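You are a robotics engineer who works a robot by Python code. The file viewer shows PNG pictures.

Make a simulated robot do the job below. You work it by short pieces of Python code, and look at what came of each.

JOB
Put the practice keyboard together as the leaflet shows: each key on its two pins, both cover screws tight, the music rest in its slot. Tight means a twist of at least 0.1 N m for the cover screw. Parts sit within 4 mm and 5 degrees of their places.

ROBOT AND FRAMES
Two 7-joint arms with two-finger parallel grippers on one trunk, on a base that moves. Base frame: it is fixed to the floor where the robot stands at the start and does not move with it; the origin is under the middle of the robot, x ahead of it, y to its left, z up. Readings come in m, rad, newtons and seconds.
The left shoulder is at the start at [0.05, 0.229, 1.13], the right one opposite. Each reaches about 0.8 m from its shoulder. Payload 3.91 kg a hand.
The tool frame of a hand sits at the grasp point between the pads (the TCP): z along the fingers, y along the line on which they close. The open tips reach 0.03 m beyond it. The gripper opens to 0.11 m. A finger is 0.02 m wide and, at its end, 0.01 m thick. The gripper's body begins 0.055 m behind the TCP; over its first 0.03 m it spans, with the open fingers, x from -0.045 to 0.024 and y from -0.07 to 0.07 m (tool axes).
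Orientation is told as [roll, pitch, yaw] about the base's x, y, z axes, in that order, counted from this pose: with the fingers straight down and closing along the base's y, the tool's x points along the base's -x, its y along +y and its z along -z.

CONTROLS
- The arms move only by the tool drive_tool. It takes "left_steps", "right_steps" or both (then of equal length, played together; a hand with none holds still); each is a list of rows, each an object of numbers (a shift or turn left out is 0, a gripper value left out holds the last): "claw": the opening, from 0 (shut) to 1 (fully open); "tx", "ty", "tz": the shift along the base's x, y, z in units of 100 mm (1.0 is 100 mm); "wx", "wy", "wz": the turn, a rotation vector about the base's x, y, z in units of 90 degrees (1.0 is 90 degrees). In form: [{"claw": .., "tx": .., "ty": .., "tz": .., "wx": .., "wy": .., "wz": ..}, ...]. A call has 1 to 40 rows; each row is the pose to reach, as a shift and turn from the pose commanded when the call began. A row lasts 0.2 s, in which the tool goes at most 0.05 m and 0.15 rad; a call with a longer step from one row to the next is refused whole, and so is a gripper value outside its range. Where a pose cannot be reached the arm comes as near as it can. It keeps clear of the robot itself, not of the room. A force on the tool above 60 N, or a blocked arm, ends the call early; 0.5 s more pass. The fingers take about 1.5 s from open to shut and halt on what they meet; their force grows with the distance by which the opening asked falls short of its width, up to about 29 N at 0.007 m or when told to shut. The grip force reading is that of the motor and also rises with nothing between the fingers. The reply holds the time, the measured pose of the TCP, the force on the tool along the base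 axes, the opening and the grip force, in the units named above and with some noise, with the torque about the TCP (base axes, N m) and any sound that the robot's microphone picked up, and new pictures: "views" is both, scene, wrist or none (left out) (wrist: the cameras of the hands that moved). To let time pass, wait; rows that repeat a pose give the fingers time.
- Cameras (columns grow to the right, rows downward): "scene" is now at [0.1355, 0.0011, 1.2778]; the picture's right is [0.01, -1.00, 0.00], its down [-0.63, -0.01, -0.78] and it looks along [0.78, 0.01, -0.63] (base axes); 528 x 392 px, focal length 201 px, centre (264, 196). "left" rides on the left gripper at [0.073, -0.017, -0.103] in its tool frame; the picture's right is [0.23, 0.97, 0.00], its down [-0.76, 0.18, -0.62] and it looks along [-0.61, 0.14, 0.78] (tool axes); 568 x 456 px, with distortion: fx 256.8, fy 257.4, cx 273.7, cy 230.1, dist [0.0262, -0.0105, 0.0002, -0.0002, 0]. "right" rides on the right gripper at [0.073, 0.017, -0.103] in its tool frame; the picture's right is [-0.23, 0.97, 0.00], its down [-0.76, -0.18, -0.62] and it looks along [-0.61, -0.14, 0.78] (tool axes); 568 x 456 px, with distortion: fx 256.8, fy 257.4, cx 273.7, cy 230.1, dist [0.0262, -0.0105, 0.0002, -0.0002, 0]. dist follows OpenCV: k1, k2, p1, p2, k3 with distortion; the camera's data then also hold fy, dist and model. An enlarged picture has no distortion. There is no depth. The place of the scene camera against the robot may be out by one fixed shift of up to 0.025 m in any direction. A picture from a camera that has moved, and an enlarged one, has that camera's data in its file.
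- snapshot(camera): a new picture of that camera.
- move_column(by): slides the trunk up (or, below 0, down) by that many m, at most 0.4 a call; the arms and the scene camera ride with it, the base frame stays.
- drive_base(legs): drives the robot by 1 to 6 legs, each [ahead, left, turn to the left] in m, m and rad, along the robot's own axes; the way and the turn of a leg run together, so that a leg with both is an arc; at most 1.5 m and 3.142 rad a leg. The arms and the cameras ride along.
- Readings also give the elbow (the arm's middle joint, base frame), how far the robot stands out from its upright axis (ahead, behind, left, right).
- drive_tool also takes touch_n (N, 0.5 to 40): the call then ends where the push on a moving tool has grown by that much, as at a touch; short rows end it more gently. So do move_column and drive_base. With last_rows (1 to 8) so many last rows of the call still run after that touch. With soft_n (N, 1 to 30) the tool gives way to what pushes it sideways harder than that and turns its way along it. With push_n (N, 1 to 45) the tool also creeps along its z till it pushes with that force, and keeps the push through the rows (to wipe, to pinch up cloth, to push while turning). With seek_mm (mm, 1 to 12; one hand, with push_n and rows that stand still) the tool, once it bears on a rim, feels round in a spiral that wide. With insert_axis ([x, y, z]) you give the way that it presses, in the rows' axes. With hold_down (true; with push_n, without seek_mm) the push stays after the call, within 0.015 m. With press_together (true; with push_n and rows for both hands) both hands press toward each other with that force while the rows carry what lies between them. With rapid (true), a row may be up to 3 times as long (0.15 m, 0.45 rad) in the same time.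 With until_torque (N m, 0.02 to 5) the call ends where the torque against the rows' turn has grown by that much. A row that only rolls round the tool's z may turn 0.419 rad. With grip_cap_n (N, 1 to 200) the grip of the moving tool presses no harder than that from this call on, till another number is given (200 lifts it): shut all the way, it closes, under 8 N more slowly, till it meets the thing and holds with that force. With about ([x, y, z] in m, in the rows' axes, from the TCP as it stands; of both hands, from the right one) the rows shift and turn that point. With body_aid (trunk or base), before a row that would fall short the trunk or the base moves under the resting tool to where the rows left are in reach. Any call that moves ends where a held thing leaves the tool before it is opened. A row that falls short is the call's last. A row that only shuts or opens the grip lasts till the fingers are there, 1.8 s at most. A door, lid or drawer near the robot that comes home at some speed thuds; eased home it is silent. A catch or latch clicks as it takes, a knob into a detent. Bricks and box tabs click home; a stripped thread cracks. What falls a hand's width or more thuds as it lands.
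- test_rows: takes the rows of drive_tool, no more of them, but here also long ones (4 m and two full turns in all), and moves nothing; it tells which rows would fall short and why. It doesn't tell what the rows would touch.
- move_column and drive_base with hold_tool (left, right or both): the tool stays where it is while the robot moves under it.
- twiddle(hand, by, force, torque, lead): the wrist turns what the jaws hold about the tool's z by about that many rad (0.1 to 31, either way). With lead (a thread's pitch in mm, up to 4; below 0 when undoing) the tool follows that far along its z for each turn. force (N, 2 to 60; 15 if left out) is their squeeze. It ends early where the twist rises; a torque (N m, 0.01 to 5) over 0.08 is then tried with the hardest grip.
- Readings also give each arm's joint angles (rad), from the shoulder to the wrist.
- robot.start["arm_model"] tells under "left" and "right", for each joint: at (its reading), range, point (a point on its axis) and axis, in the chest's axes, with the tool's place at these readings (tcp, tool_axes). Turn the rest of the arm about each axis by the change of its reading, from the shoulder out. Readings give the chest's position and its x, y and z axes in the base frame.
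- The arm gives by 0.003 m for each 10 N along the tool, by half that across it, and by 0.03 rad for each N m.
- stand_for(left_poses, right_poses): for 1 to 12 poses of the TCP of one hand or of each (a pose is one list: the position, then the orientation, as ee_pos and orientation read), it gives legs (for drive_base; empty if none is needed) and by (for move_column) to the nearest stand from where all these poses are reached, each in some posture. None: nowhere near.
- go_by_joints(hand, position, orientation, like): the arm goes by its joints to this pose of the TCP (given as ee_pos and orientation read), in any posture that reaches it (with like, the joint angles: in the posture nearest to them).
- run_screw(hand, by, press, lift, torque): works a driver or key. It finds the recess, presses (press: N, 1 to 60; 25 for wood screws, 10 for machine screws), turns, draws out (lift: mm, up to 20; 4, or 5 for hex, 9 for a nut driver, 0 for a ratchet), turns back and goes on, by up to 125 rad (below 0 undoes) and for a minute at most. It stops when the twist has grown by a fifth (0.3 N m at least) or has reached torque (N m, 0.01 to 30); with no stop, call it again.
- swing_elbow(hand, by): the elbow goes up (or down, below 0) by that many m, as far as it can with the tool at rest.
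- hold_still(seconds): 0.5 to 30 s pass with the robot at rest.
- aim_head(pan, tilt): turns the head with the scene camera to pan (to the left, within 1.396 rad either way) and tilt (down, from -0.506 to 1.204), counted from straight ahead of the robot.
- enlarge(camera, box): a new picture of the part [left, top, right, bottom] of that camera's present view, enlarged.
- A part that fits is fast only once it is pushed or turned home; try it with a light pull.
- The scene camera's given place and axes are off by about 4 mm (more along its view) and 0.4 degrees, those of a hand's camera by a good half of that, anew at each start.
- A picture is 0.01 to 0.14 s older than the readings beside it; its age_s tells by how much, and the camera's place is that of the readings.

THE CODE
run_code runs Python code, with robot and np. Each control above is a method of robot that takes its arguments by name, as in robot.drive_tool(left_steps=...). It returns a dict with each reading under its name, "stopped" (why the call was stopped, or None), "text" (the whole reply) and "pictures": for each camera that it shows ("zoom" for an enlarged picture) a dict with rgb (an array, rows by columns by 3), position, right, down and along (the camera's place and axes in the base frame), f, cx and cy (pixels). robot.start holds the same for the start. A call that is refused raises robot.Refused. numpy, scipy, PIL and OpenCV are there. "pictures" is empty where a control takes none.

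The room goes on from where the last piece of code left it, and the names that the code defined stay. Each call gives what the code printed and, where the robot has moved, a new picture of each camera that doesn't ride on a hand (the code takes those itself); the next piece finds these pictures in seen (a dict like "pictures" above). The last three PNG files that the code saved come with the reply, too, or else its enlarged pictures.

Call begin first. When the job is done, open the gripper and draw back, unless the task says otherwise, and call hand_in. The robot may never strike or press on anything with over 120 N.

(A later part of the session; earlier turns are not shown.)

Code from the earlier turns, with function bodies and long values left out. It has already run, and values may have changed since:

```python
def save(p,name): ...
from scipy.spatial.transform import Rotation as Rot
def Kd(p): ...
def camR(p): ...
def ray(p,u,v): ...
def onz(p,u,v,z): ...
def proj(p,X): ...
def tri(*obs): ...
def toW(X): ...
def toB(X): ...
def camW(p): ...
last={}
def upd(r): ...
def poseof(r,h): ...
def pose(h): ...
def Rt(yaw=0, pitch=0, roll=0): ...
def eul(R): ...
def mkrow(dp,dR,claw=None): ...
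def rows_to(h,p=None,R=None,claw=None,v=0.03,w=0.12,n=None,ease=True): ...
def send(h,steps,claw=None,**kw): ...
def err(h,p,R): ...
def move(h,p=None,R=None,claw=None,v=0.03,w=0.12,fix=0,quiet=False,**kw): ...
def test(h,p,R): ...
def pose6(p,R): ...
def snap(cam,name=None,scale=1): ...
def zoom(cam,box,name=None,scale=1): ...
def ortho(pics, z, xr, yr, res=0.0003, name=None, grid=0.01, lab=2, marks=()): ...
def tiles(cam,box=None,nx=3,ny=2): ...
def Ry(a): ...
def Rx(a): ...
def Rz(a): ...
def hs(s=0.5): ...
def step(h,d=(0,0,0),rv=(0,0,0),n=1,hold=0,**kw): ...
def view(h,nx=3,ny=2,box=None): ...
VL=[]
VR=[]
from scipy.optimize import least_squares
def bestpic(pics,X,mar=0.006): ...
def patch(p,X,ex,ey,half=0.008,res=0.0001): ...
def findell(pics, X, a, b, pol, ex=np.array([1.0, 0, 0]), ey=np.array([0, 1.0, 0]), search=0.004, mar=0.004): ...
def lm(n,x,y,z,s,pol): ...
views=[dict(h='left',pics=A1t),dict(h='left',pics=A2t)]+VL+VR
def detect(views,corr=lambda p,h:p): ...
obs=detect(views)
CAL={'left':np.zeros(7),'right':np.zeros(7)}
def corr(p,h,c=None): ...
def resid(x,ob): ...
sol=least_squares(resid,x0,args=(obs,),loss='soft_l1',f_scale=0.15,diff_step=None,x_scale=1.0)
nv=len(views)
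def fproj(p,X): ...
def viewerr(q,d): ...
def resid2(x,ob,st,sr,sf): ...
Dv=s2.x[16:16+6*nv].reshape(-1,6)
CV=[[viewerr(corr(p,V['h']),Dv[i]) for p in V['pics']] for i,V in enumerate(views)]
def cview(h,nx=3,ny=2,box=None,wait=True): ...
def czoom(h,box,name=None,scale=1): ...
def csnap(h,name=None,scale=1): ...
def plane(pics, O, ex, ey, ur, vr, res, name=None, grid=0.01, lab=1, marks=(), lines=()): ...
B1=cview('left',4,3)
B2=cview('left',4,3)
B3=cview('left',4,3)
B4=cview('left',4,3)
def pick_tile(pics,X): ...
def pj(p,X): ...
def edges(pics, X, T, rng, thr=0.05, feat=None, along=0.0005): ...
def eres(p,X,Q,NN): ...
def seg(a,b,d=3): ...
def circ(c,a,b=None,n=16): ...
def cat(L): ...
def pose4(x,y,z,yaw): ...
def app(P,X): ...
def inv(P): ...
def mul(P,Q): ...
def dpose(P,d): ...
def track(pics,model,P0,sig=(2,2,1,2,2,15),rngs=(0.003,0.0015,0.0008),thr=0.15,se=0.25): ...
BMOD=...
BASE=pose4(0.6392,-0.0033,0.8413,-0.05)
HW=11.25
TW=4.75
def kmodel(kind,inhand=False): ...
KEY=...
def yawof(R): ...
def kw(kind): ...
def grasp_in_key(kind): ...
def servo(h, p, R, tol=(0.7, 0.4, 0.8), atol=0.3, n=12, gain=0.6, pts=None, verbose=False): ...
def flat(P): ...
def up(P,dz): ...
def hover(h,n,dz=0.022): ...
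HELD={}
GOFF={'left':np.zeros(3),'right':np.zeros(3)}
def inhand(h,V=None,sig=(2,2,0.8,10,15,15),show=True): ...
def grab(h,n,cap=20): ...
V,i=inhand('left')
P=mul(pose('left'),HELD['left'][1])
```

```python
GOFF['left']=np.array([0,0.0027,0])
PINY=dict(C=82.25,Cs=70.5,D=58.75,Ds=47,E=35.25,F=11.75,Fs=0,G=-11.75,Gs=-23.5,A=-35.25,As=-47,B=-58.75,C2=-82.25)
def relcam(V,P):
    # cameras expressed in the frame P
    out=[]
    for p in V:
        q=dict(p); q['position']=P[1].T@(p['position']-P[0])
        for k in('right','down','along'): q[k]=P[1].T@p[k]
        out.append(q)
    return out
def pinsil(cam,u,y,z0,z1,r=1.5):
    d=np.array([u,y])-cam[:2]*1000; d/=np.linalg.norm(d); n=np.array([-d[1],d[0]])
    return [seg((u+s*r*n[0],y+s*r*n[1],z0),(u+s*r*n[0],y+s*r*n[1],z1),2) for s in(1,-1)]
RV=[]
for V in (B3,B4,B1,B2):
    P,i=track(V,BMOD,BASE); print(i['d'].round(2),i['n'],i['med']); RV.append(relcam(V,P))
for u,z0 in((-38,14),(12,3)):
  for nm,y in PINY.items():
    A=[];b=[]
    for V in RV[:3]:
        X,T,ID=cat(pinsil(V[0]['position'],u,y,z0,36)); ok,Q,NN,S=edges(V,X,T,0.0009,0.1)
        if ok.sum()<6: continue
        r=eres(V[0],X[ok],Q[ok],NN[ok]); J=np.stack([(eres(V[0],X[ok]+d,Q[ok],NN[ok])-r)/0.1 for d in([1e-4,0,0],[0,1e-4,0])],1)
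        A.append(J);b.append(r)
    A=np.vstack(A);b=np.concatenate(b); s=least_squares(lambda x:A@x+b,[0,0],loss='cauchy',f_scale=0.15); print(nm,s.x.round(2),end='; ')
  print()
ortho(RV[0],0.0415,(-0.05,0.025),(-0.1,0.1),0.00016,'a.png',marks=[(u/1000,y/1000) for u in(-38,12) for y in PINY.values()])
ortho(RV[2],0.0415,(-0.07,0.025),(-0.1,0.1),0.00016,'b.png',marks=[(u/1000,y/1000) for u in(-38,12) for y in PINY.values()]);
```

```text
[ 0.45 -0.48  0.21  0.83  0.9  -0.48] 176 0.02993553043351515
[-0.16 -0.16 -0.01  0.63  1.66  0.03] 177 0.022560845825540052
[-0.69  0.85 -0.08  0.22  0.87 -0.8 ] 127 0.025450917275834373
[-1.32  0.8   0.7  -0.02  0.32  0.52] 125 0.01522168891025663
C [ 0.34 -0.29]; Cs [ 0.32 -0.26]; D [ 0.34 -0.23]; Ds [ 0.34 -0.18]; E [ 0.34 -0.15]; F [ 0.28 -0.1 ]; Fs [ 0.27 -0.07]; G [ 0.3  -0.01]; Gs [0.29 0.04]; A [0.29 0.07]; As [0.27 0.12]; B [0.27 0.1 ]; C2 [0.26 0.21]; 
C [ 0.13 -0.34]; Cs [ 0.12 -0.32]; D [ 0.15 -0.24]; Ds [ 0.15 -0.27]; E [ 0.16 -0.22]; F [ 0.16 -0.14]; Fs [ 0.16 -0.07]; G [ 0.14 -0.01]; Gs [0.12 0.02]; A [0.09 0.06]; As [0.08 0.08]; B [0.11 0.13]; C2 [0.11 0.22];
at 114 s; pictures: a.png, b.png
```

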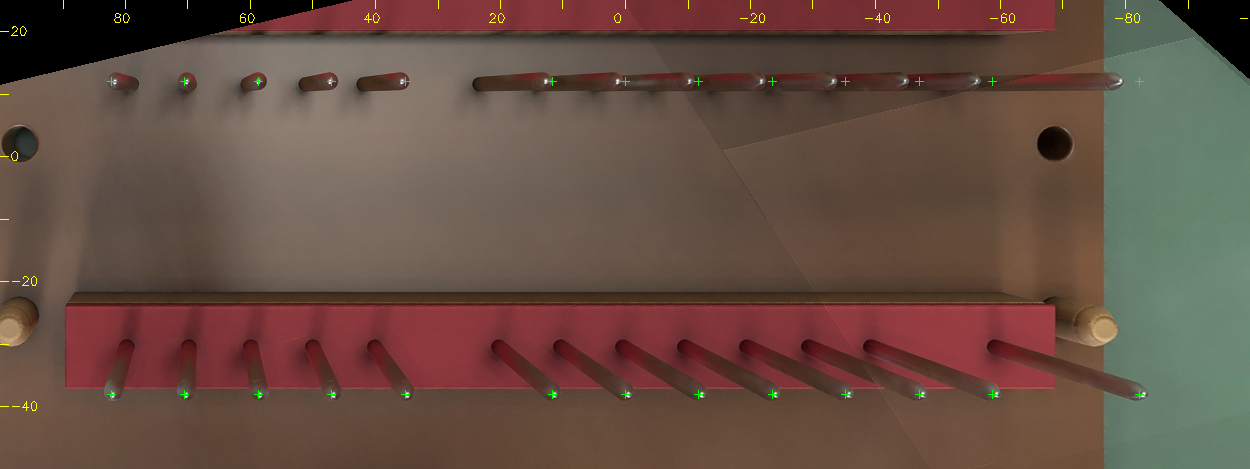

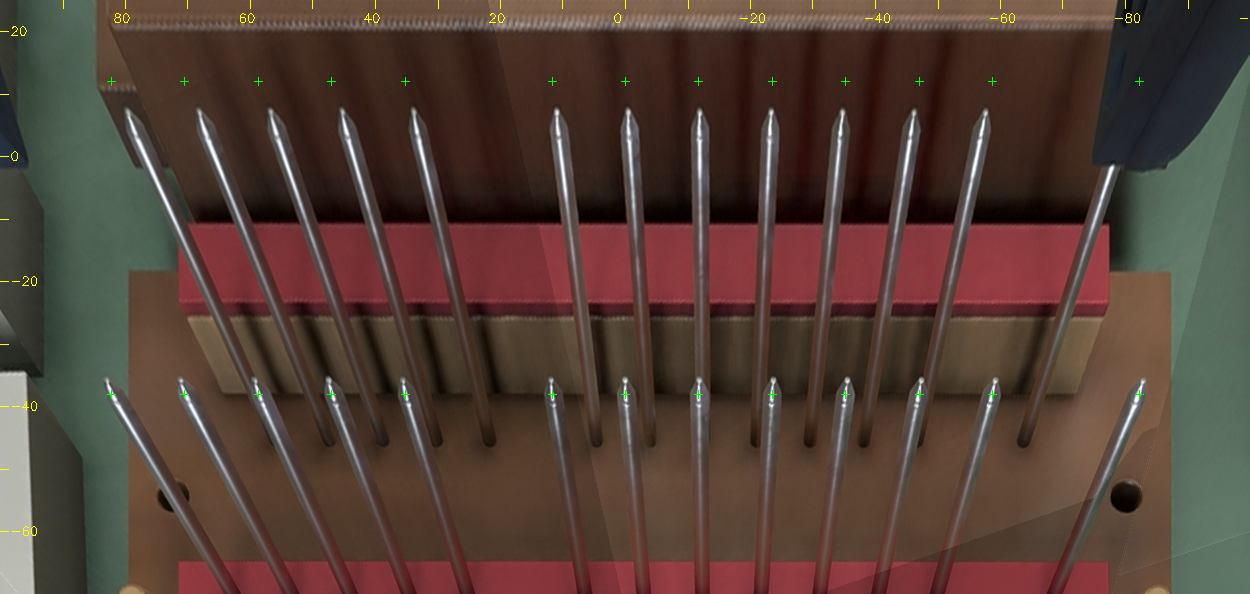

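```python
PU=-37.7; TIP=42.7
def ktarget(slot,under,B=None):
    B=BASE if B is None else B
    return mul(B,(np.array([PU,PINY[slot]*0.997-0.05,under+14])/1000,np.eye(3)))
HP=np.array([[0,0,-.014],[.0498,0,-.014]])
def look(h,slot,show=True,name=None,box=None):
    global BASE
    V=cview(h,box=box); P,i=track(V,BMOD,BASE,sig=(2,2,1,2,2,15))
    if i['n']>60: BASE=(P[0],Rz(yawof(P[1])))
    V,j=inhand(h,V,sig=(2,2,0.4,5,15,15),show=False)
    K=mul(inv(P),mul(pose(h),HELD[h][1])); e=app(K,HP)*1000-np.array([[PU,PINY[slot]*0.997-0.05,0],[PU+49.8,PINY[slot]*0.997-0.05,0]])
    if show: print('base',i['d'].round(1),i['n'],'key',j['d'].round(1),j['n'],'| holes',e.round(2).tolist(),'roll/pitch',Rot.from_matrix(K[1]).as_euler('xyz',degrees=True).round(2)[:2],'F',last[h+'_mean force'])
    if name: ortho(relcam(V,P),K[0][2],(-0.075,0.03),(PINY[slot]/1000-0.07,PINY[slot]/1000+0.07),0.00017,name,marks=[(u/1000,(PINY[slot]*.997-.05)/1000) for u in(PU,PU+49.8)])
    return e,V
def tool_for(h,Kw): return mul(Kw,inv(HELD[h][1]))
def kservo(h,slot,under,tol=(0.6,0.35,0.9),n=14,verbose=False):
    T=tool_for(h,ktarget(slot,under))
    return servo(h,*T,tol=tol,atol=0.5,n=n,pts=app(HELD[h][1],HP),verbose=verbose)
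def carry(h,slot,z=0.97,via=None):
    p,R=pose(h); move(h,[p[0],p[1],z],R,quiet=True)
    T=tool_for(h,ktarget(slot,TIP+12))
    if via is not None: move(h,*via,w=0.14,quiet=True)
    move(h,[T[0][0],T[0][1],z],T[1],w=0.14,quiet=True)
    move(h,*T,v=0.015,quiet=True)
carry('left','C')
e,V=look('left','C')
move('left',*tool_for('left',ktarget('C',TIP+3)),v=0.005)
print(kservo('left','C',TIP+2.5,verbose=True))
e,V=look('left','C',name='a.png')
```

```text
base [-0.7  0.5  0.1 -0.2 -0.4 -0.4] 143 key [ 1.2  2.1 -0.2  0.3  3.8  0.2] 86 | holes [[2.27, 2.1, 54.33], [2.27, 2.37, 54.13]] roll/pitch [-0.14  0.22] F [0.13, 0.04, -0.58]
left at [0.5728 0.082  0.9214] eul [   0.34    0.4  -179.74] err [ 0.  -1.1 -1.1] [-0.26  0.2   0.31] F [0.4, 0.0, -0.6] op 0.0151
0 [[-0.08, -1.16, -0.7], [-0.08, -0.89, -0.87]] [-0.26  0.2   0.31]
1 [[-0.74, 0.17, 0.27], [-0.75, -0.06, 0.65]] [ 0.37 -0.43 -0.26]
2 [[0.52, 1.7, 0.6], [0.51, 1.52, 0.42]] [-0.15  0.2  -0.21]
3 [[-0.54, -0.6, 0.1], [-0.54, -0.78, -0.08]] [-0.15  0.2  -0.21]
4 [[1.7, 0.5, 0.18], [1.7, 0.77, 0.35]] [ 0.08 -0.2   0.31]
5 [[0.35, -0.98, -0.13], [0.35, -0.81, 0.04]] [ 0.2 -0.2  0.2]
6 [[-0.71, 0.45, 0.27], [-0.71, 0.63, 0.44]] [ 0.2 -0.2  0.2]
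7 [[-0.61, -0.06, 0.92], [-0.61, -0.38, 0.64]] [ 0.2   0.31 -0.38]
8 [[0.06, 0.26, 0.65], [0.06, 0.38, 0.58]] [-0.15  0.08  0.14]
9 [[0.89, 0.47, -1.8], [0.89, 0.49, -1.98]] [-0.15  0.2   0.02]
10 [[-0.49, -0.21, -0.85], [-0.49, -0.09, -0.92]] [-0.15  0.08  0.14]
11 [[-0.44, -0.2, -0.9], [-0.44, -0.18, -1.08]] [-0.15  0.2   0.02]
12 [[-0.77, 1.24, 0.38], [-0.77, 1.37, 0.75]] [ 0.25 -0.43  0.14]
13 [[0.3, -1.33, 0.26], [0.29, -1.81, 0.18]] [-0.2   0.09 -0.55]
14 [[0.78, 0.85, -0.68], [0.78, 0.78, -0.75]] [ 0.31  0.08 -0.09]
(np.False_, 14, array([[ 0.7838,  0.8521, -0.6791],
       [ 0.7836,  0.776 , -0.7523]]))
base [-1.9 -0.8 -0.6  0.   0.   0.6] 144 key [-2.5 -1.4 -0.   0.   0.7  0.5] 68 | holes [[0.38, 0.18, 45.2], [0.38, 0.19, 45.09]] roll/pitch [0.31 0.12] F [0.22, -0.09, -0.49]
at 127 s; pictures: scene, a.png
```

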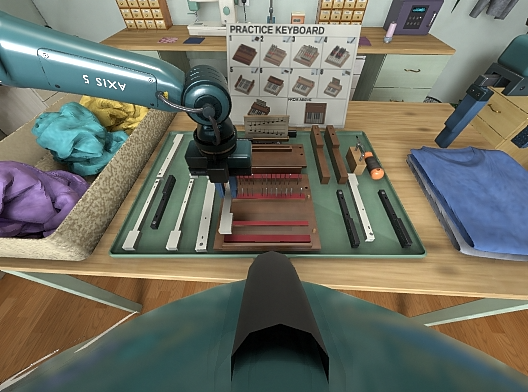

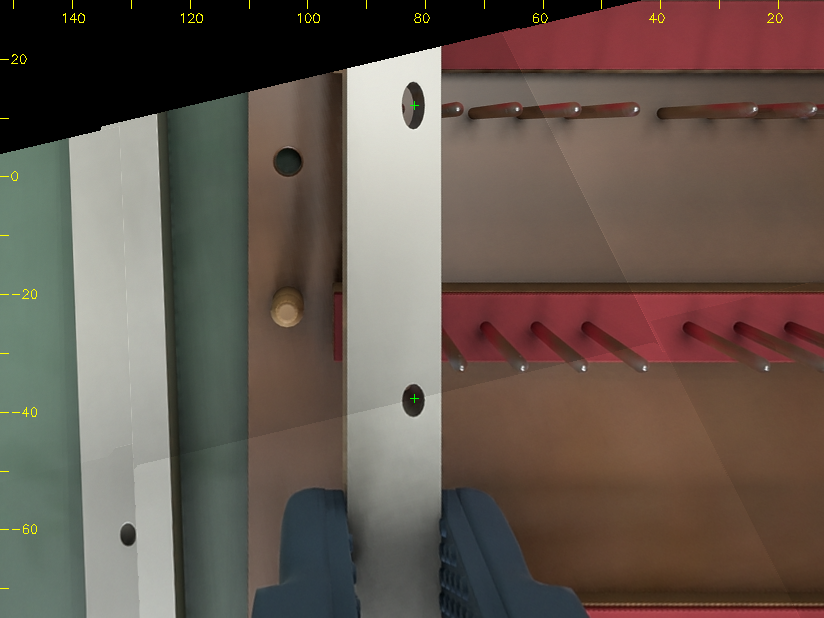

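```python
for k,Vw in enumerate(VL+VR):
    p=Vw['pics'][0]; print(Vw['h'],(Vw['R'].T@(p['position']-Vw['p'])*1000).round(2),(Vw['R'].T@p['along']).round(4),(Vw['R'].T@p['right']).round(4),Dv[k+2].round(2))
p=snap('left'); T=pose('left'); print(T[1].T@(p['position']-T[0])*1000)
```

```text
left [  73.54  -15.36 -104.14] [-0.6079  0.142   0.7812] [0.2279 0.9736 0.0004] [-0.04  0.54  0.1   0.04 -0.88 -0.14]
left [  72.33  -14.53 -102.93] [-0.6077  0.1414  0.7815] [0.2277 0.9738 0.0009] [ 0.88 -0.5   0.09  1.12  0.93  0.68]
left [  74.77  -17.28 -102.62] [-0.6074  0.1421  0.7815] [0.2279 0.9737 0.0002] [-0.59 -0.33  0.58  1.11  0.82 -0.5 ]
left [  74.5   -17.84 -102.9 ] [-0.606   0.1412  0.7829] [ 0.2265  0.974  -0.0003] [ 0.16 -0.51 -0.03 -0.41  0.3  -0.61]
left [  72.55  -19.98 -102.88] [-0.6066  0.1418  0.7822] [0.228  0.9737 0.0003] [ 0.53  0.95  0.39 -0.6   0.56  0.23]
right [  75.92   17.74 -103.78] [-0.6075 -0.1411  0.7817] [-0.228   0.9736 -0.0014] [-0. -0. -0. -0. -0. -0.]
right [  73.92   16.87 -102.32] [-0.6067 -0.1411  0.7823] [-0.2274  0.9738 -0.0007] [-0.54 -0.06  0.17  0.41 -1.   -0.61]
right [  71.53   14.34 -103.16] [-0.6077 -0.1397  0.7818] [-0.227   0.9738 -0.0024] [ 0.04  0.7   0.14  0.76 -2.89  1.78]
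right [  72.96   15.15 -104.33] [-0.6053 -0.141   0.7835] [-0.2276  0.9738 -0.0006] [-0.25 -1.29  0.17 -0.13  1.64 -0.12]
right [  73.1    15.81 -103.06] [-0.6084 -0.1404  0.7811] [-0.2251  0.9743 -0.0002] [ 0.09 -0.12 -0.74 -0.62  1.85 -1.65]
right [  71.74   16.29 -103.77] [-0.6068 -0.143   0.7819] [-0.2281  0.9736  0.0012] [-0.56  0.51  0.25 -0.3  -1.55 -1.28]
right [  70.23   17.29 -103.17] [-0.6072 -0.1416  0.7819] [-0.2298  0.9733 -0.0021] [ 0.73 -0.41  0.69  1.65 -1.14  0.56]
right [  72.31   16.13 -104.38] [-0.6083 -0.1418  0.7809] [-0.2249  0.9744  0.0018] [ 0.33  0.42 -0.42 -1.01  2.34  0.4 ]
[  69.8463  -15.5075 -103.8144]
at 127 s; pictures: none, as the robot has not moved
```

```python
MOUNT={}
for h,Vs in(('left',VL),('right',VR)):
    M=np.mean([camR(V['pics'][0])@V['R'] for V in Vs],0); U,_,Vt=np.linalg.svd(M)
    MOUNT[h]=(np.array([0.073,-0.017 if h=='left' else 0.017,-0.103]),U@Vt)
def tied(p,h,T):
    q=dict(p); q['position']=T[0]+T[1]@MOUNT[h][0]; q['right'],q['down'],q['along']=MOUNT[h][1]@T[1].T; return q
cache={}
obs2=[]
for i,n,p,uv,d in obs:
    if i<2: continue
    if id(p) not in cache: cache[id(p)]=tied(p,views[i]['h'],(views[i]['p'],views[i]['R']))
    obs2.append((i,n,cache[id(p)],uv,d))
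for st,sr,sf in[(0.01,0.01,0.01),(0.1,0.4,0.01),(1,3,0.01)]:
    x0=np.r_[np.zeros(16+6*nv),sol.x[12:]]
    s3=least_squares(resid2,x0,args=(obs2,st,sr,sf),max_nfev=12)
    e=resid2(s3.x,obs2,st,sr,sf)[:2*len(obs2)].reshape(-1,2)*0.05
    print(st,sr,sf,s3.x[:16].round(2),np.sqrt((e**2).mean()))
    if st>0.05: print(s3.x[16:16+6*nv].reshape(-1,6).round(2))
```

```text
0.01 0.01 0.01 [ 1.89  0.37 -3.    2.29 -2.34  7.21 -0.   -0.01 -3.18 -0.22 -2.63  8.05  3.36 -1.74  0.    0.  ] 0.44315999380519966
0.1 0.4 0.01 [ 2.11  0.31 -3.36  2.42  0.37  4.36 -0.   -0.   -3.2  -1.07 -2.07  9.36  3.3  -0.86 -0.   -0.  ] 0.08104478394868528
[[ 0.   -0.    0.   -0.    0.    0.  ]
 [-0.   -0.   -0.   -0.    0.   -0.  ]
 [ 0.38  0.12  0.77 -0.97 -1.36 -0.01]
 [-0.54 -0.13 -0.08  0.15  1.22  0.99]
 [ 0.25  0.02 -0.01  0.07 -0.75 -0.39]
 [ 0.05  0.12 -0.45 -0.39  0.2  -1.38]
 [-0.03 -0.29 -0.09 -0.79  0.08  0.54]
 [ 0.   -0.   -0.   -0.    0.   -0.  ]
 [-0.19 -0.07 -0.45 -0.66  0.59 -0.64]
 [ 0.37 -0.4  -0.22 -1.1  -1.98  1.4 ]
 [-0.2   0.16  0.43  0.72  1.31  0.06]
 [ 0.24  0.22 -0.14  0.88 -0.52  1.06]
 [ 0.05  0.35  0.3   1.1  -0.13 -1.76]
 [-0.26 -0.18  0.01 -1.36  0.81 -2.35]
 [-0.13  0.09 -0.07  0.18  0.87  2.57]]
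1 3 0.01 [ 2.06 -0.62 -2.22  2.65  0.26  4.38  0.   -0.   -3.66 -1.66 -0.66  8.19  1.41 -1.12 -0.    0.  ] 0.06910500388647062
[[-0.    0.   -0.   -0.    0.    0.  ]
 [-0.   -0.   -0.    0.    0.   -0.  ]
 [ 0.26  0.04  0.89 -1.23 -0.8   0.2 ]
 [-0.58 -0.57 -0.19  1.06  0.78  0.96]
 [ 0.5  -0.31 -0.02  0.57  0.04 -0.07]
 [ 0.16  0.12 -0.42 -0.73  0.74 -1.52]
 [ 0.07 -0.41 -0.   -0.89  0.29  0.94]
 [-0.   -0.    0.    0.   -0.    0.  ]
 [-0.43  0.07 -0.84 -0.82 -0.83 -1.  ]
 [-0.   -0.38 -0.01 -0.32 -3.71  1.8 ]
 [-0.23 -0.14  0.93  1.78  0.42 -0.63]
 [ 1.3   0.67 -0.84 -0.88  2.55  0.52]
 [-0.45  0.71  0.53  0.83 -1.72 -1.86]
 [-0.77 -0.61 -0.17 -0.01 -0.68 -2.53]
 [ 0.15  0.82  0.15 -0.39  3.31  3.77]]
at 127 s; pictures: none, as the robot has not moved
```

```python
CAL['left']=np.array([2.11,0.31,-3.36,2.42,0.37,4.36]); CAL['right']=np.array([-3.2,-1.07,-2.07,9.36,3.3,-0.86])
def cview(h,nx=3,ny=2,box=None,wait=True):
    if wait: hs(0.5)
    T=pose(h); return [corr(tied(p,h,T),h) for p in tiles(h,box,nx,ny)]
def czoom(h,box,name=None,scale=1): return corr(tied(zoom(h,box,name,scale),h,pose(h)),h)
def csnap(h,name=None,scale=1): return corr(tied(snap(h,name,scale),h,pose(h)),h)
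_km=kmodel
def kmodel(kind,inhand=False,h='left'):
    X,T,ID=_km(kind,inhand)
    if inhand:
        m=ID!=(3 if h=='left' else 4); return X[m],T[m],ID[m]
    return X,T,ID
def inhand(h,V=None,sig=(2,2,0.8,10,15,15),show=True):
    kind,K=HELD[h]
    if V is None: V=cview(h)
    T=pose(h); P,i=track(V,kmodel(kind,True,h),mul(T,K),sig=sig)
    K2=mul(inv(T),P)
    if show: print('inhand',(K2[0]*1000).round(2),'rot',np.degrees(Rot.from_matrix(Rt(180)@K2[1]).as_rotvec()).round(2),'chg',i['d'].round(2),i['n'],i['N'],round(i['med'],2))
    if i['n']>30: HELD[h]=(kind,K2)
    return V,i
HELD['left']=('C',(np.array([0.0268,0.004,0.0215]),Rt(180).T))
V,i=inhand('left',sig=(3,3,1.5,3,10,15))
V,i=inhand('left',V,sig=(3,3,1.5,3,10,15))
e,V=look('left','C'); print(BASE[0],yawof(BASE[1]))
for k in range(3):
    print(kservo('left','C',TIP+2.5,n=3)[:2]); T=tool_for('left',ktarget('C',TIP+2.5)); print('by reading',((app(pose('left'),app(HELD['left'][1],HP))-app(T,app(HELD['left'][1],HP)))*1000).round(2).tolist())
    e,V=look('left','C')
```

```text
inhand [28.66  3.3  21.69] rot [ 0.   -0.    0.14] chg [ 1.87  0.69 -0.17  0.01 -0.04  2.4 ] 64 85 0.03
inhand [28.66  3.3  21.7 ] rot [ 0.   -0.01  0.14] chg [ 0.   -0.   -0.01  0.01 -0.19  0.1 ] 64 85 0.03
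base [-4.7  1.9 -1.3  0.5  0.  -1.2] 115 key [-0.  -0.  -0.   0.  -0.4  0. ] 64 | holes [[8.3, 0.06, 46.37], [8.3, 0.16, 46.85]] roll/pitch [ 0.2  -0.55] F [-0.42, -0.16, -0.72]
[ 0.6319 -0.0017  0.8395] -0.11101656228612218
(np.False_, 3)
by reading [[0.39, -0.69, 0.62], [0.39, -0.54, 0.6]]
base [-0.4 -0.2  1.4 -0.6  0.3  1.5] 102 key [-0.  -0.  -0.   0.  -0.4 -0. ] 64 | holes [[1.01, -0.4, 44.6], [1.01, -0.32, 44.62]] roll/pitch [ 0.21 -0.02] F [0.15, -0.08, -0.7]
(np.False_, 3)
by reading [[0.75, -0.48, -0.58], [0.75, -0.45, -0.48]]
base [ 0.9  0.1  0.1 -0.1 -0.1 -0.3] 103 key [-0.  -0.  -0.   0.  -0.3 -0.1] 64 | holes [[-0.33, -0.54, 44.41], [-0.33, -0.5, 44.42]] roll/pitch [ 0.24 -0.01] F [0.22, 0.02, -0.7]
(np.False_, 3)
by reading [[-0.52, -0.74, -0.87], [-0.52, -0.61, -0.86]]
base [-0.6 -0.7 -0.5  0.2  0.3  1.7] 107 key [-0.  -0.  -0.   0.  -0.3 -0.1] 64 | holes [[0.1, -0.22, 44.78], [0.1, -0.22, 44.77]] roll/pitch [-0.4   0.01] F [-0.23, 0.11, -0.39]
at 134 s; pictures: scene, 387_zoom.png, 388_zoom.png, 389_zoom.png
```

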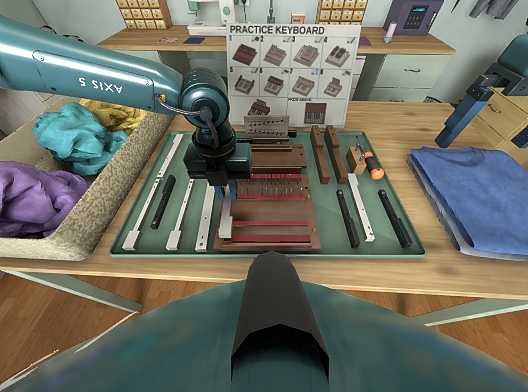

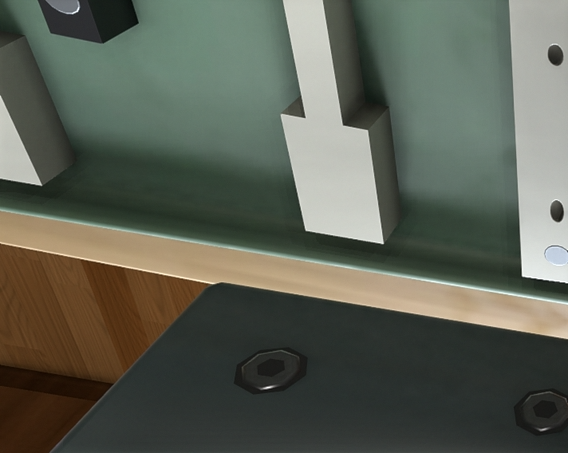

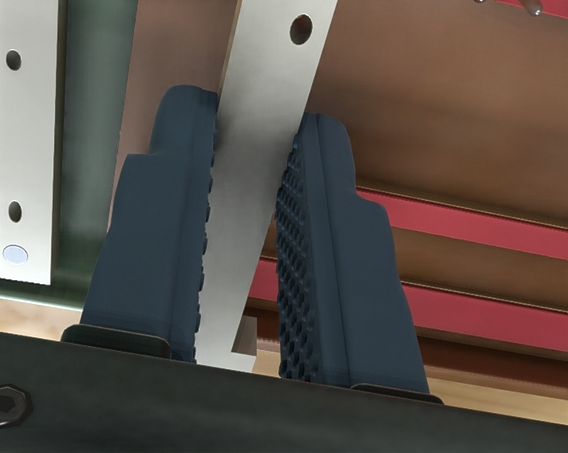

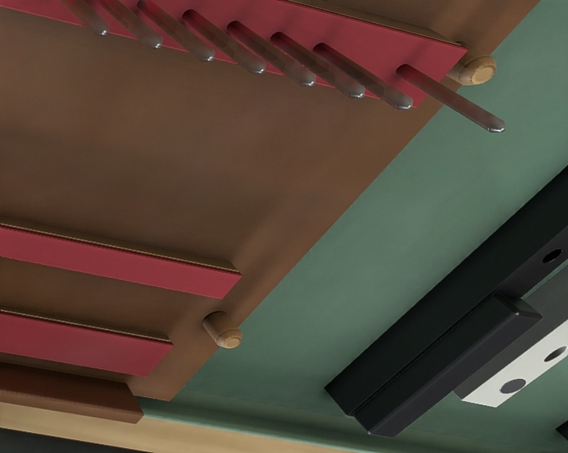

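```python
GOFF['left']=np.zeros(3)
def mtrack(V,M,P0,offs,**kw):
    best=None
    for o in offs:
        P,i=track(V,M,(P0[0]+P0[1]@np.array(o)/1000,P0[1]),**kw)
        if best is None or i['n']>best[1]['n']: best=(P,i)
    P,i=best; i['d']=np.r_[(P[0]-P0[0])*1000,i['d'][3:]]
    return P,i
XO=[(0,0,0),(3,0,0),(-3,0,0),(0,3,0),(0,-3,0)]
def basefit(V):
    global BASE
    P,i=mtrack(V,BMOD,BASE,XO,sig=(3,3,1.5,2,2,15))
    nh=int(((i['ID']==2)|(i['ID']==3))[abs(i['r'])<0.25].sum()); i['nh']=nh
    if i['n']>60 and nh>=14: BASE=(P[0],Rz(yawof(P[1])))
    else: print('BASE FIT POOR',i['n'],nh)
    return P,i
def look(h,slot,show=True,name=None,box=None):
    V=cview(h,box=box); P,i=basefit(V)
    V,j=inhand(h,V,sig=(1,1,0.3,3,15,15),show=False); y=PINY[slot]*0.997-0.05
    K=mul(inv(P),mul(pose(h),HELD[h][1])); e=app(K,HP)*1000-np.array([[PU,y,0],[PU+49.8,y,0]])
    if show: print('base',i['d'].round(1),i['n'],i['nh'],'key',j['d'].round(1),j['n'],'| holes',e.round(2).tolist(),'r/p',Rot.from_matrix(K[1]).as_euler('xyz',degrees=True).round(2)[:2],'F',last[h+'_mean force'])
    if name: ortho(relcam(V,P),K[0][2],(-0.06,0.03),(y/1000-0.05,y/1000+0.05),0.00017,name,marks=[(u/1000,y/1000) for u in(PU,PU+49.8)])
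    return e,V
BASE=pose4(0.640,-0.0025,0.8405,-0.1)
e,V=look('left','C'); print(BASE[0])
move('left',*tool_for('left',ktarget('C',TIP+3)),v=0.005)
e,V=look('left','C'); print(BASE[0])
ortho(relcam(V,BASE),TIP/1000-0.001,(-0.06,0.03),(-0.03,0.12),0.00017,'a.png',marks=[(PU/1000,y*0.997/1000) for y in PINY.values()]);
```

```text
base [ 0.   0.2 -0.  -0.2 -0.   4.8] 124 25 key [-0.  -0.  -0.   0.  -0.3  0. ] 64 | holes [[-7.85, -0.15, 44.79], [-7.85, -0.16, 44.78]] r/p [-0.38  0.  ] F [0.07, 0.25, -0.46]
[ 0.64   -0.0023  0.8405]
left at [0.5734 0.084  0.9225] eul [ -0.23  -0.23 179.98] err [-0.1  1.1  0.5] [ 0.24  0.12 -0.07] F [0.4, 0.0, -0.6] op 0.0151
base [-0.4  0.8 -0.1 -0.1 -0.  -3.1] 143 39 key [ 0.  -0.  -0.   0.  -0.3 -0.1] 64 | holes [[0.07, 0.14, 46.41], [0.07, 0.14, 46.42]] r/p [ 0.25 -0.01] F [0.22, -0.19, -0.16]
[ 0.6396 -0.0014  0.8404]
at 136 s; pictures: scene, a.png
```

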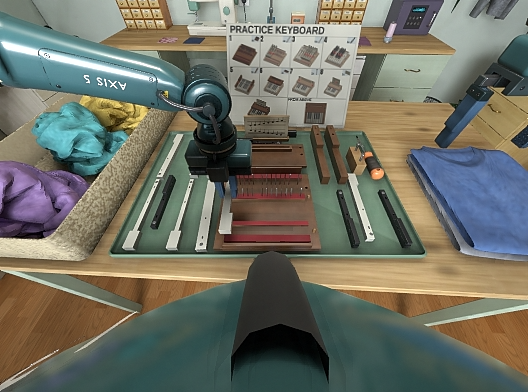

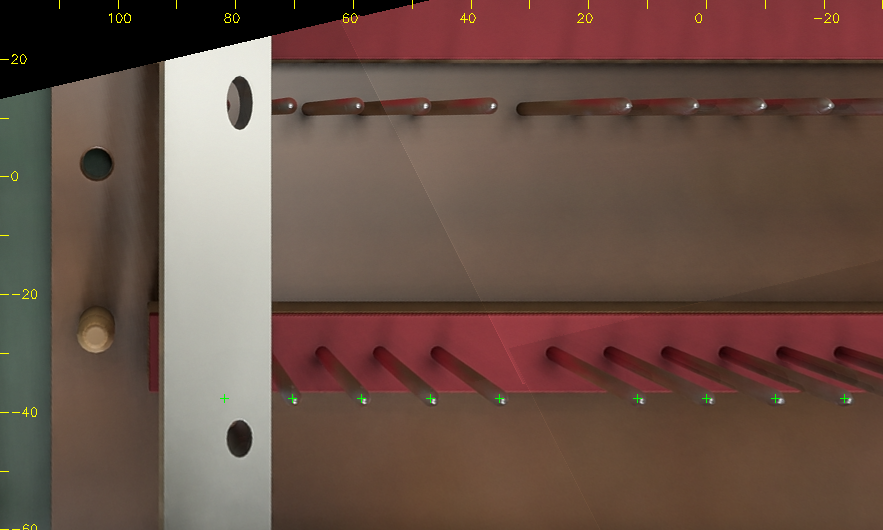

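```python
r=step('left',(0,0,-0.005),n=4,touch_n=3); print(r['left_ft_force'])
e,V=look('left','C')
r=step('left',(-e[0,0]/2000,-e[:,1].mean()/2000,-0.005),n=4,touch_n=3); print(r['left_ft_force'])
e,V=look('left','C',name='a.png')
```

```text
[-0.8, -0.1, -0.9]
base [-0.4 -1.   1.3 -0.3 -0.3  0.1] 129 28 key [-0.  -0.  -0.   0.  -0.1 -0.2] 64 | holes [[-0.11, 0.32, 41.15], [-0.11, 0.3, 41.16]] r/p [ 0.15 -0.  ] F [0.27, -0.31, 0.12]
[0.9, 0.2, -0.5]
base [ 1.3  1.6 -0.7 -0.7 -0.5  0.1] 125 23 key [ 0.  -0.  -0.   0.  -0.1 -0.1] 64 | holes [[0.63, 0.32, 36.6], [0.63, 0.3, 36.59]] r/p [0.17 0.  ] F [0.51, 0.17, -0.52]
at 139 s; pictures: scene, a.png
```

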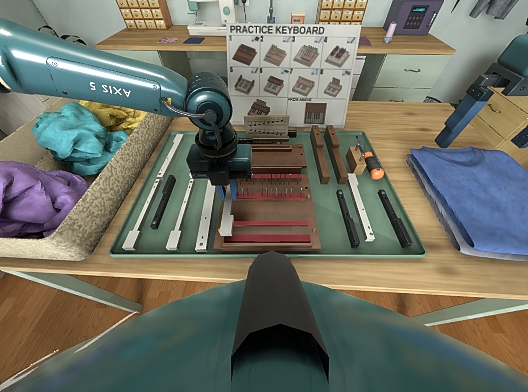

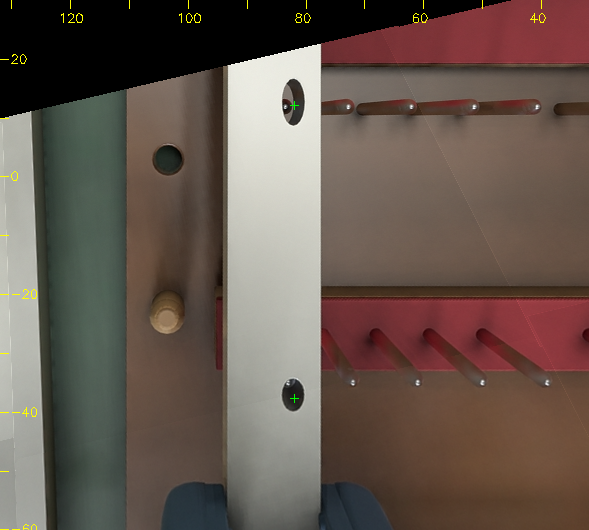

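```python
def down_to(h,slot,under,e,touch=4):
    while e[0,2]>under+1.0:
        dz=min(12,e[0,2]-under)
        r=step(h,(-e[0,0]/2000,-e[:,1].mean()/2000,-dz/1000),n=int(dz/1.5)+1,touch_n=touch)
        e,V=look(h,slot)
        if r['stopped']: break
    return e
def release(h,extra=5,rise=0.04):
    w=sum(kw(HELD[h][0]))
    send(h,[(np.zeros(3),np.zeros(3))]*3,claw=(w+extra)/110); hs(0.5)
    step(h,(0,0,0.015),n=4); step(h,(0,0,rise-0.015),n=3)
def seated(h,slot,kind,name='a.png'):
    V=cview(h); P,i=basefit(V); y=PINY[slot]*0.997-0.05
    K0=ktarget(slot,12,P); K,j=track(V,kmodel(kind,True,h),K0,sig=(1.5,1.5,2,20,20,15))
    print('seated',slot,j['d'].round(1),j['n'],j['N'],round(j['med'],2),'base',i['d'].round(1),i['n'])
    if name: ortho(relcam(V,P),0.026,(-0.175,0.055),(-0.125,0.125),0.0003,name)
e=down_to('left','C',13.5,e)
release('left'); seated('left','C','C')
```

```text
base [-0.5 -0.6 -1.2  0.  -0.4  1.8] 107 19 key [-0.   0.   0.   0.   0.1 -0.2] 64 | holes [[-0.23, -0.3, 24.4], [-0.23, -0.33, 24.4]] r/p [ 0.24 -0.  ] F [0.11, -0.03, 0.0]
base [-1.1  0.4  0.5 -0.3  0.1  0.1] 98 19 key [ 0.1 -0.  -0.   0.  -0.1  0.6] 59 | holes [[0.3, -0.29, 13.73], [0.3, -0.3, 13.76]] r/p [ 0.26 -0.03] F [0.08, 0.28, -0.39]
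seated C [ 0.2 -0.3  0.6  0.1 -1.6 -0.7] 62 85 0.03 base [ 0.6 -0.6 -0.1 -0.2  0.1 -0.3] 145
at 148 s; pictures: scene, a.png
```

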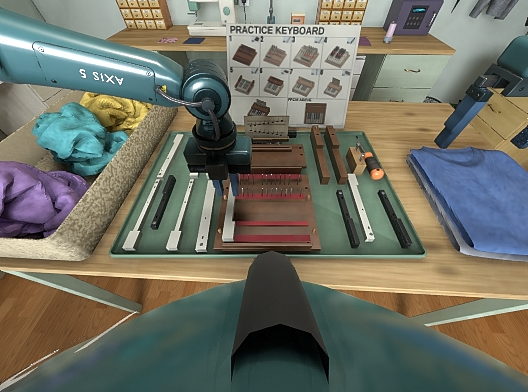

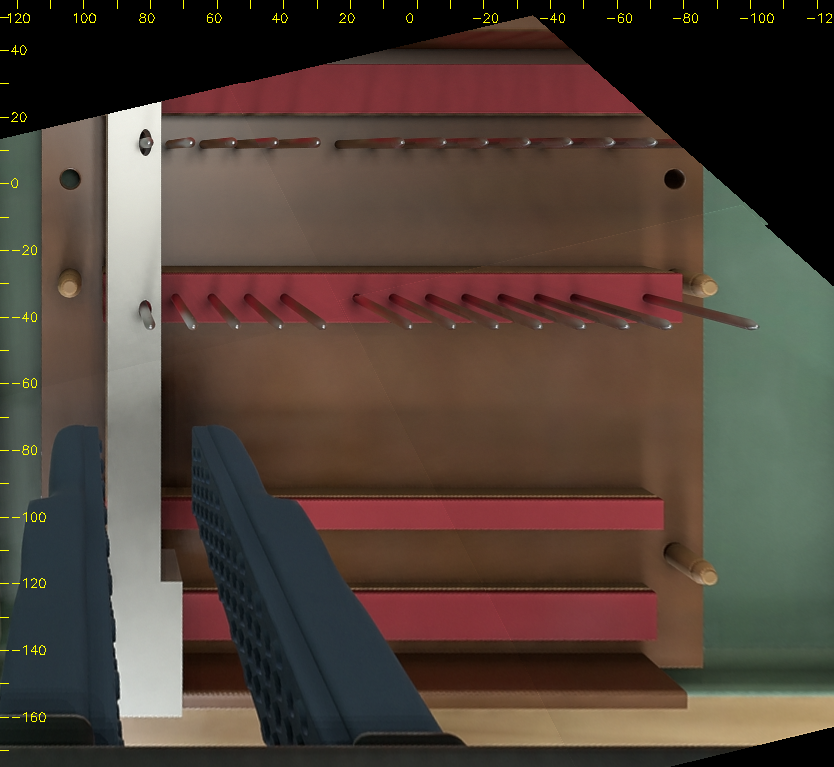

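```python
SEAT={}
def seated(h,slot,kind,name='a.png',V=None):
    if V is None: V=cview(h)
    P,i=basefit(V)
    K0=ktarget(slot,12.4,P); K,j=track(V,kmodel(kind,True,h),K0,sig=(1.5,1.5,2,20,20,15))
    SEAT[slot]=(kind,mul(inv(P),K))
    print('seated',slot,j['d'].round(1),j['n'],j['N'],round(j['med'],2),'base',i['d'].round(1),i['n'],BASE[0],round(yawof(BASE[1]),2))
    if name: ortho(relcam(V,P),0.0264,(-0.175,0.04),(-0.115,0.115),0.00033,name)
    return V
def pick(h,n,name=None):
    V=hover(h,n)
    if not grab(h,n): return False
    V,i=inhand(h,sig=(2,2,0.8,3,15,15))
    if name:
        P=mul(pose(h),HELD[h][1]); ortho(relcam(V,P),0,(-0.07,0.07),(-0.05,0.05),0.0003,name,marks=[[0,0,0],[.0498,0,0]])
    return i['n']>30
def kerr(h,slot):
    K=mul(inv(BASE),mul(pose(h),HELD[h][1])); return K
def align(h,slot,under,tries=8,tx=0.8,ty=0.45):
    for k in range(tries):
        kservo(h,slot,under,tol=(0.7,0.4,1.0),n=4)
        e,V=look(h,slot)
        if abs(e[0,0])<tx and abs(e[:,1]).max()<ty and e[0,2]<under+1.5: return True,e
    return False,e
def thread(h,slot):
    e,V=look(h,slot)
    move(h,*tool_for(h,ktarget(slot,TIP+3.5)),v=0.005,quiet=True)
    ok,e=align(h,slot,TIP+2.8)
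    if not ok: print('not aligned'); return False,e
    for k in range(2):
        dz=(e[0,2]-(TIP-2.5)) if k==0 else 5
        r=step(h,(-e[0,0]/3000,-e[:,1].mean()/3000,-dz/1000),n=4,touch_n=3)
        K0=HELD[h][1]; e,V=look(h,slot,name='b.png' if k else None)
        slip=np.degrees(Rot.from_matrix(K0[1].T@HELD[h][1][1]).magnitude())
        if r['stopped'] or slip>0.5 or last[h+'_mean force'][2]>1.5: print('trouble',slip); return False,e
    return True,e
seated('left','C','C',None)
if pick('left','k7','a.png'):
    carry('left','D'); ok,e=thread('left','D')
```

```text
seated C [ 0.2 -0.4  0.7  0.2 -1.5 -0.7] 60 85 0.03 base [ 0.   0.2 -0.4 -0.1  0.1  0. ] 140 [ 0.6395 -0.0015  0.8398] 0.11
k7 seen [ 2.34  1.32 -0.92  0.    0.    2.29] 127 194 0.02
servo (np.False_, 6, array([[-0.8141, -0.7383,  0.3214]]))
grip 0.0088 19.0 [-0.08, 0.08, -0.08]
inhand [27.48  0.13 21.76] rot [-0.23  0.06  0.01] chg [-0.24 -0.99 -0.11  0.    0.07 -2.84] 64 85 0.01
base [ 0.1  0.   1.6  0.3  0.7 -0.7] 172 41 key [ 0.  -0.  -0.   0.   0.3 -0. ] 64 | holes [[-0.68, 0.93, 53.19], [-0.68, 1.31, 53.25]] r/p [-0.19 -0.07] F [0.0, 0.31, 0.15]
base [ 0.6 -0.7 -0.8 -0.1 -0.7 -0.6] 171 41 key [-0.  -0.  -0.   0.   0.2 -0. ] 64 | holes [[-0.77, 0.45, 45.24], [-0.77, 0.41, 45.27]] r/p [-0.22 -0.04] F [0.45, 0.05, -0.35]
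base [-1.   0.6  0.5  1.  -0.6  0.2] 169 41 key [-0.  -0.  -0.   0.   0.1  0. ] 64 | holes [[-0.56, 0.37, 40.45], [-0.56, 0.32, 40.49]] r/p [-0.17 -0.04] F [-0.01, -0.02, -0.54]
base [ 0.3 -1.1  0.1  1.1 -0.7  0.1] 167 42 key [-0.  -0.  -0.   0.   0.1 -0.1] 64 | holes [[-1.28, 0.34, 35.46], [-1.28, 0.28, 35.48]] r/p [-0.17 -0.03] F [0.15, -0.16, -0.27]
at 172 s; pictures: scene, a.png, b.png
```

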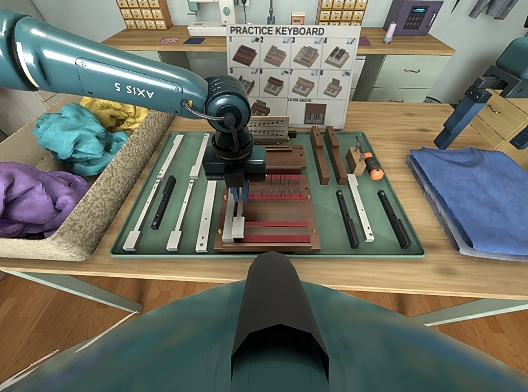

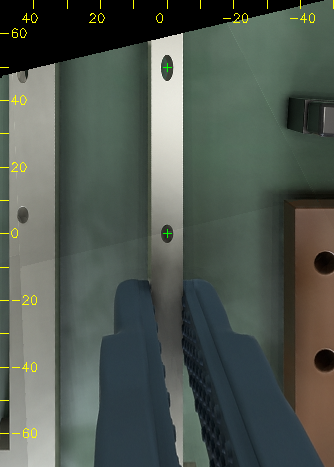

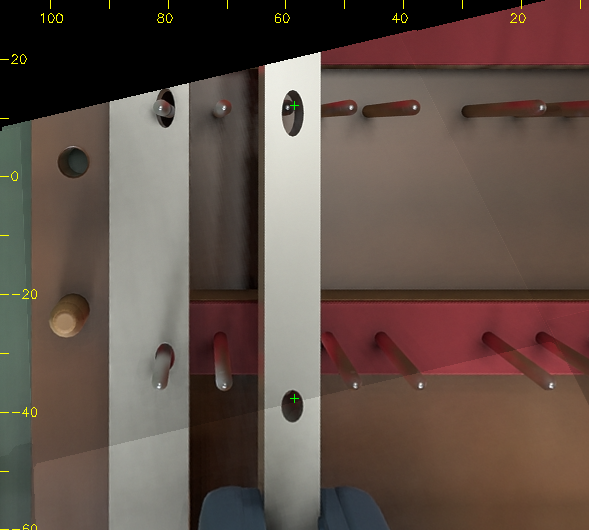

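```python
WH=['C','D','E','F','G','A','B','C2']
def gaps(h,slot,e):
    # gap to the left neighbour's head, at the head's front and back
    k=WH.index(slot); y=PINY[slot]*0.997-0.05
    us=np.array([-120,-81.]); my=y+e[0,1]+(e[1,1]-e[0,1])*us/49.8+HW
    if k==0: return np.array([9,9.])
    nb=app(SEAT[WH[k-1]][1],np.array([[u,-HW,0] for u in us])/1000)[:,1]*1000
    return nb-my
def finish(h,slot,e):
    kind,K=HELD[h]; rel=12.4+(30-K[0][2]*1000)+1.6
    e=down_to(h,slot,29.5,e)
    for k in range(8):
        g=gaps(h,slot,e); yaw=np.degrees((e[1,1]-e[0,1])/49.8); fr=e[0,1]-(e[1,1]-e[0,1])*120/49.8
        print('gaps',g.round(2),'yaw',round(yaw,2),'front',round(fr,2))
        if g.min()>0.45 and fr>-0.9: break
        want=min(0,g[0]+fr-0.8)
        step(h,(-e[0,0]/2000,-e[:,1].mean()/2000,(29.5-e[0,2])/2000),(0,0,0.7*(np.degrees(-want/120)-yaw)),n=2)
        e,V=look(h,slot)
    e=down_to(h,slot,rel,e,touch=3); print('gaps',gaps(h,slot,e).round(2))
    release(h); seated(h,slot,kind)
finish('left','D',e)
```

```text
base [ 0.3  1.7  0.2  0.9 -0.4 -0.3] 172 45 key [ 0.   0.  -0.   0.   0.2  0.2] 64 | holes [[0.17, -0.35, 29.31], [0.17, -0.38, 29.34]] r/p [-0.16 -0.03] F [-0.47, 0.08, -0.22]
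gaps [0.91 0.91] yaw -0.04 front -0.26
base [-0.5 -0.8 -0.2  0.  -0.6  0.1] 147 41 key [ 0.   0.  -0.  -0.   0.  -0.1] 60 | holes [[0.33, -0.41, 22.42], [0.33, -0.45, 22.44]] r/p [-0.11 -0.02] F [-0.16, 0.0, -0.48]
gaps [0.95 0.95]
seated D [ 0.1 -0.   0.6 -0.   1.3  5.4] 58 85 0.02 base [ 0.2 -0.6 -0.3  0.   0.4  0.1] 176 [ 0.6395 -0.0024  0.841 ] 0.04
at 180 s; pictures: scene, a.png
```

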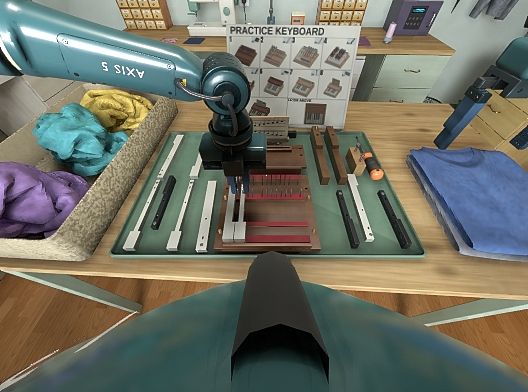

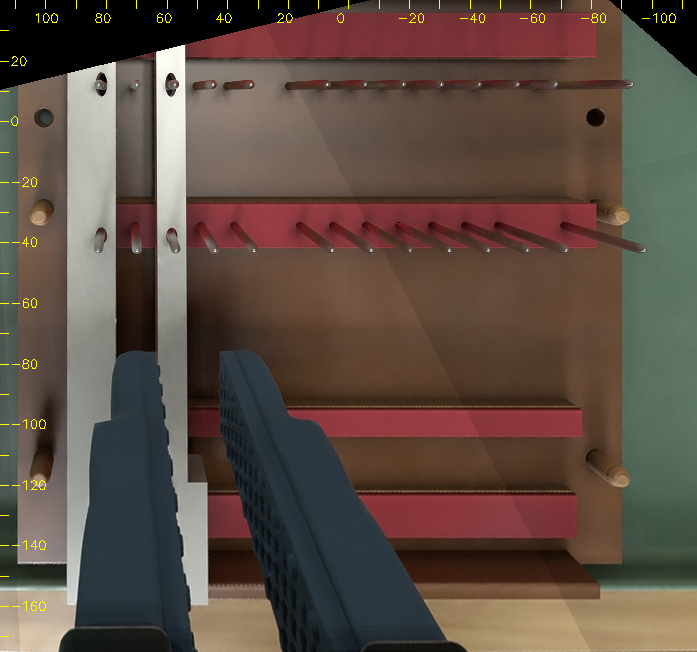

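```python
def hover(h,n,dz=0.022,zc=0.08):
    kind,P=KEY[n]; G=mul(P,grasp_in_key(kind)); w=sum(kw(kind))
    p,R=pose(h)
    if p[2]<G[0][2]+zc-0.005: move(h,[p[0],p[1],G[0][2]+zc],R,quiet=True)
    move(h,*up(G,zc),claw=(w+12)/110,w=0.14,quiet=True)
    move(h,*up(G,dz),v=0.02,quiet=True)
    V=cview(h); P2,i=mtrack(V,kmodel(kind),P,XO,sig=(3,3,1.0,1,1,20)); print(n,'seen',i['d'].round(2),i['n'],i['N'],round(i['med'],2))
    if i['n']>50: KEY[n]=(kind,flat(P2))
    else: raise RuntimeError('key not found')
    return V
def finish(h,slot,e):
    kind,K=HELD[h]; rel=12.4+(30-K[0][2]*1000)+1.6
    e=down_to(h,slot,29.5,e)
    for k in range(8):
        g=gaps(h,slot,e); yaw=np.degrees((e[1,1]-e[0,1])/49.8); fr=e[0,1]-(e[1,1]-e[0,1])*120/49.8
        print('gaps',g.round(2),'yaw',round(yaw,2),'front',round(fr,2))
        if g.min()>0.4: break
        want=min(0,g[0]+fr-0.8)
        step(h,(-e[0,0]/2000,(-0.2-e[:,1].mean())/2000,(29.5-e[0,2])/2000),(0,0,0.7*(np.degrees(-want/120)-yaw)),n=2)
        e,V=look(h,slot)
    e=down_to(h,slot,rel,e,touch=3)
    for k in range(3):
        g=gaps(h,slot,e); yaw=np.degrees((e[1,1]-e[0,1])/49.8); fr=e[0,1]-(e[1,1]-e[0,1])*120/49.8
        print('low gaps',g.round(2),'yaw',round(yaw,2),'front',round(fr,2))
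        if fr>-0.6: break
        step(h,(-e[0,0]/2000,-e[:,1].mean()/2000,max(0,rel-e[0,2])/1000),(0,0,-0.7*yaw),n=2,touch_n=3); e,V=look(h,slot)
    release(h); V=seated(h,slot,kind)
    k=WH.index(slot); seated(h,WH[k-1],SEAT[WH[k-1]][0],None,V)
if pick('left','k6'):
    carry('left','E'); ok,e=thread('left','E')
    if ok: finish('left','E',e)
```

```text
k6 seen [ 1.76  0.01 -0.92  0.02  0.01 -1.62] 130 194 0.11
servo (np.False_, 6, array([[0.7059, 0.7575, 0.4216]]))
grip 0.0152 18.8 [-0.67, -0.03, 1.38]
inhand [27.04 -3.35 22.26] rot [0.   0.11 0.37] chg [ 0.54  1.36 -0.24  0.08  1.98 -0.52] 55 85 0.05
base [-0.1  1.5  0.1  0.4  0.7 -1.2] 177 42 key [ 0.1 -0.1 -0.   0.1  1.5 -0.9] 56 | holes [[0.74, -0.02, 54.47], [0.74, 0.21, 54.63]] r/p [-0.01 -0.18] F [0.33, -0.24, -0.42]
base [ 1.  -0.4  0.3  0.8 -0.7 -0.9] 175 40 key [-0.  -0.  -0.   0.1  1.9 -1.3] 57 | holes [[-0.1, 1.17, 45.28], [-0.1, 1.29, 45.03]] r/p [-0.03  0.29] F [-0.07, -0.49, -0.65]
base [-1.3  0.2 -1.8  0.3  0.8  0.3] 177 40 key [ 0.  -0.  -0.   0.1  1.6 -0.7] 56 | holes [[0.86, 1.28, 45.87], [0.86, 1.35, 45.91]] r/p [-0.06 -0.05] F [0.25, 0.16, -0.27]
base [ 0.6 -1.3  0.4  0.3  0.7  0.2] 175 40 key [ 0.  -0.  -0.   0.1  1.5 -0.4] 56 | holes [[-0.42, 1.15, 44.43], [-0.42, 1.18, 44.4]] r/p [-0.05  0.04] F [0.2, 0.01, -0.35]
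base [-1.2  0.4  1.6  1.2  0.5  1.4] 171 39 key [-0.  -0.  -0.   0.1  1.2 -0.5] 56 | holes [[-1.0, -0.36, 43.57], [-1.0, -0.77, 43.46]] r/p [0.01 0.12] F [-0.01, -0.2, -0.64]
base [ 1.8 -0.2 -0.9 -0.2  0.5 -0. ] 174 40 key [ 0.  -0.  -0.   0.1  1.2 -0.6] 56 | holes [[-1.88, 0.09, 46.31], [-1.88, 0.1, 46.54]] r/p [-0.08 -0.27] F [-0.13, -0.1, -0.46]
base [-0.2  0.2 -0.1 -0.3  0.3 -1.7] 174 40 key [ 0.  -0.  -0.   0.   0.6 -0.1] 55 | holes [[-0.27, 0.11, 45.11], [-0.27, 0.1, 45.3]] r/p [-0.07 -0.23] F [0.16, -0.04, 0.07]
base [-1.1 -0.1  1.4 -0.3  0.5  1.9] 173 39 key [-0.  -0.  -0.   0.   0.7 -0.3] 55 | holes [[-0.27, 0.04, 41.31], [-0.27, 0.02, 41.48]] r/p [-0.07 -0.2 ] F [0.07, -0.24, -0.09]
base [ 0.8  0.4 -0.3 -0.3  0.5  0.1] 173 41 key [ 0.  -0.  -0.   0.1  0.9 -0.3] 55 | holes [[-0.11, -0.02, 35.6], [-0.11, -0.07, 35.73]] r/p [-0.06 -0.14] F [0.09, 0.13, -0.4]
base [ 0.4 -0.7 -0.3  0.1 -0.1  0. ] 161 38 key [ 0.  -0.  -0.   0.   0.8 -0.3] 55 | holes [[-0.78, 0.28, 29.63], [-0.78, 0.22, 29.69]] r/p [-0.09 -0.06] F [-0.2, -0.02, 0.07]
gaps [-0.15  0.11] yaw -0.07 front 0.43
base [ 0.7 -0.7 -0.4 -0.1  0.5 -1.3] 157 42 key [-0.   0.  -0.   0.   0.7 -0.1] 55 | holes [[-0.2, -0.14, 29.57], [-0.2, -0.14, 29.62]] r/p [-0.07 -0.06] F [-0.49, 1.23, -0.03]
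gaps [0.42 0.63] yaw 0.0 front -0.14
base [-0.6  0.8  1.2 -0.1  0.4  1.1] 150 38 key [ 0.1  0.  -0.   0.  -0.5  0.2] 47 | holes [[-0.0, -0.22, 21.92], [-0.0, -0.26, 21.99]] r/p [-0.07 -0.07] F [-0.51, -0.04, -0.26]
low gaps [0.38 0.63] yaw -0.05 front -0.11
seated E [ 0.  -0.2 -0.   0.3 -0.4  0.9] 50 85 0.05 base [-0.3  0.4 -0.6  0.8  0.8 -1.4] 180 [ 0.6398 -0.0021  0.8416] -0.05
seated D [ 0.1 -0.1  0.6  0.2 -0.6  5.9] 60 85 0.02 base [-0.   0.  -0.   0.8  0.8 -0. ] 180 [ 0.6398 -0.0021  0.8416] -0.05
at 223 s; pictures: scene, b.png, a.png
```

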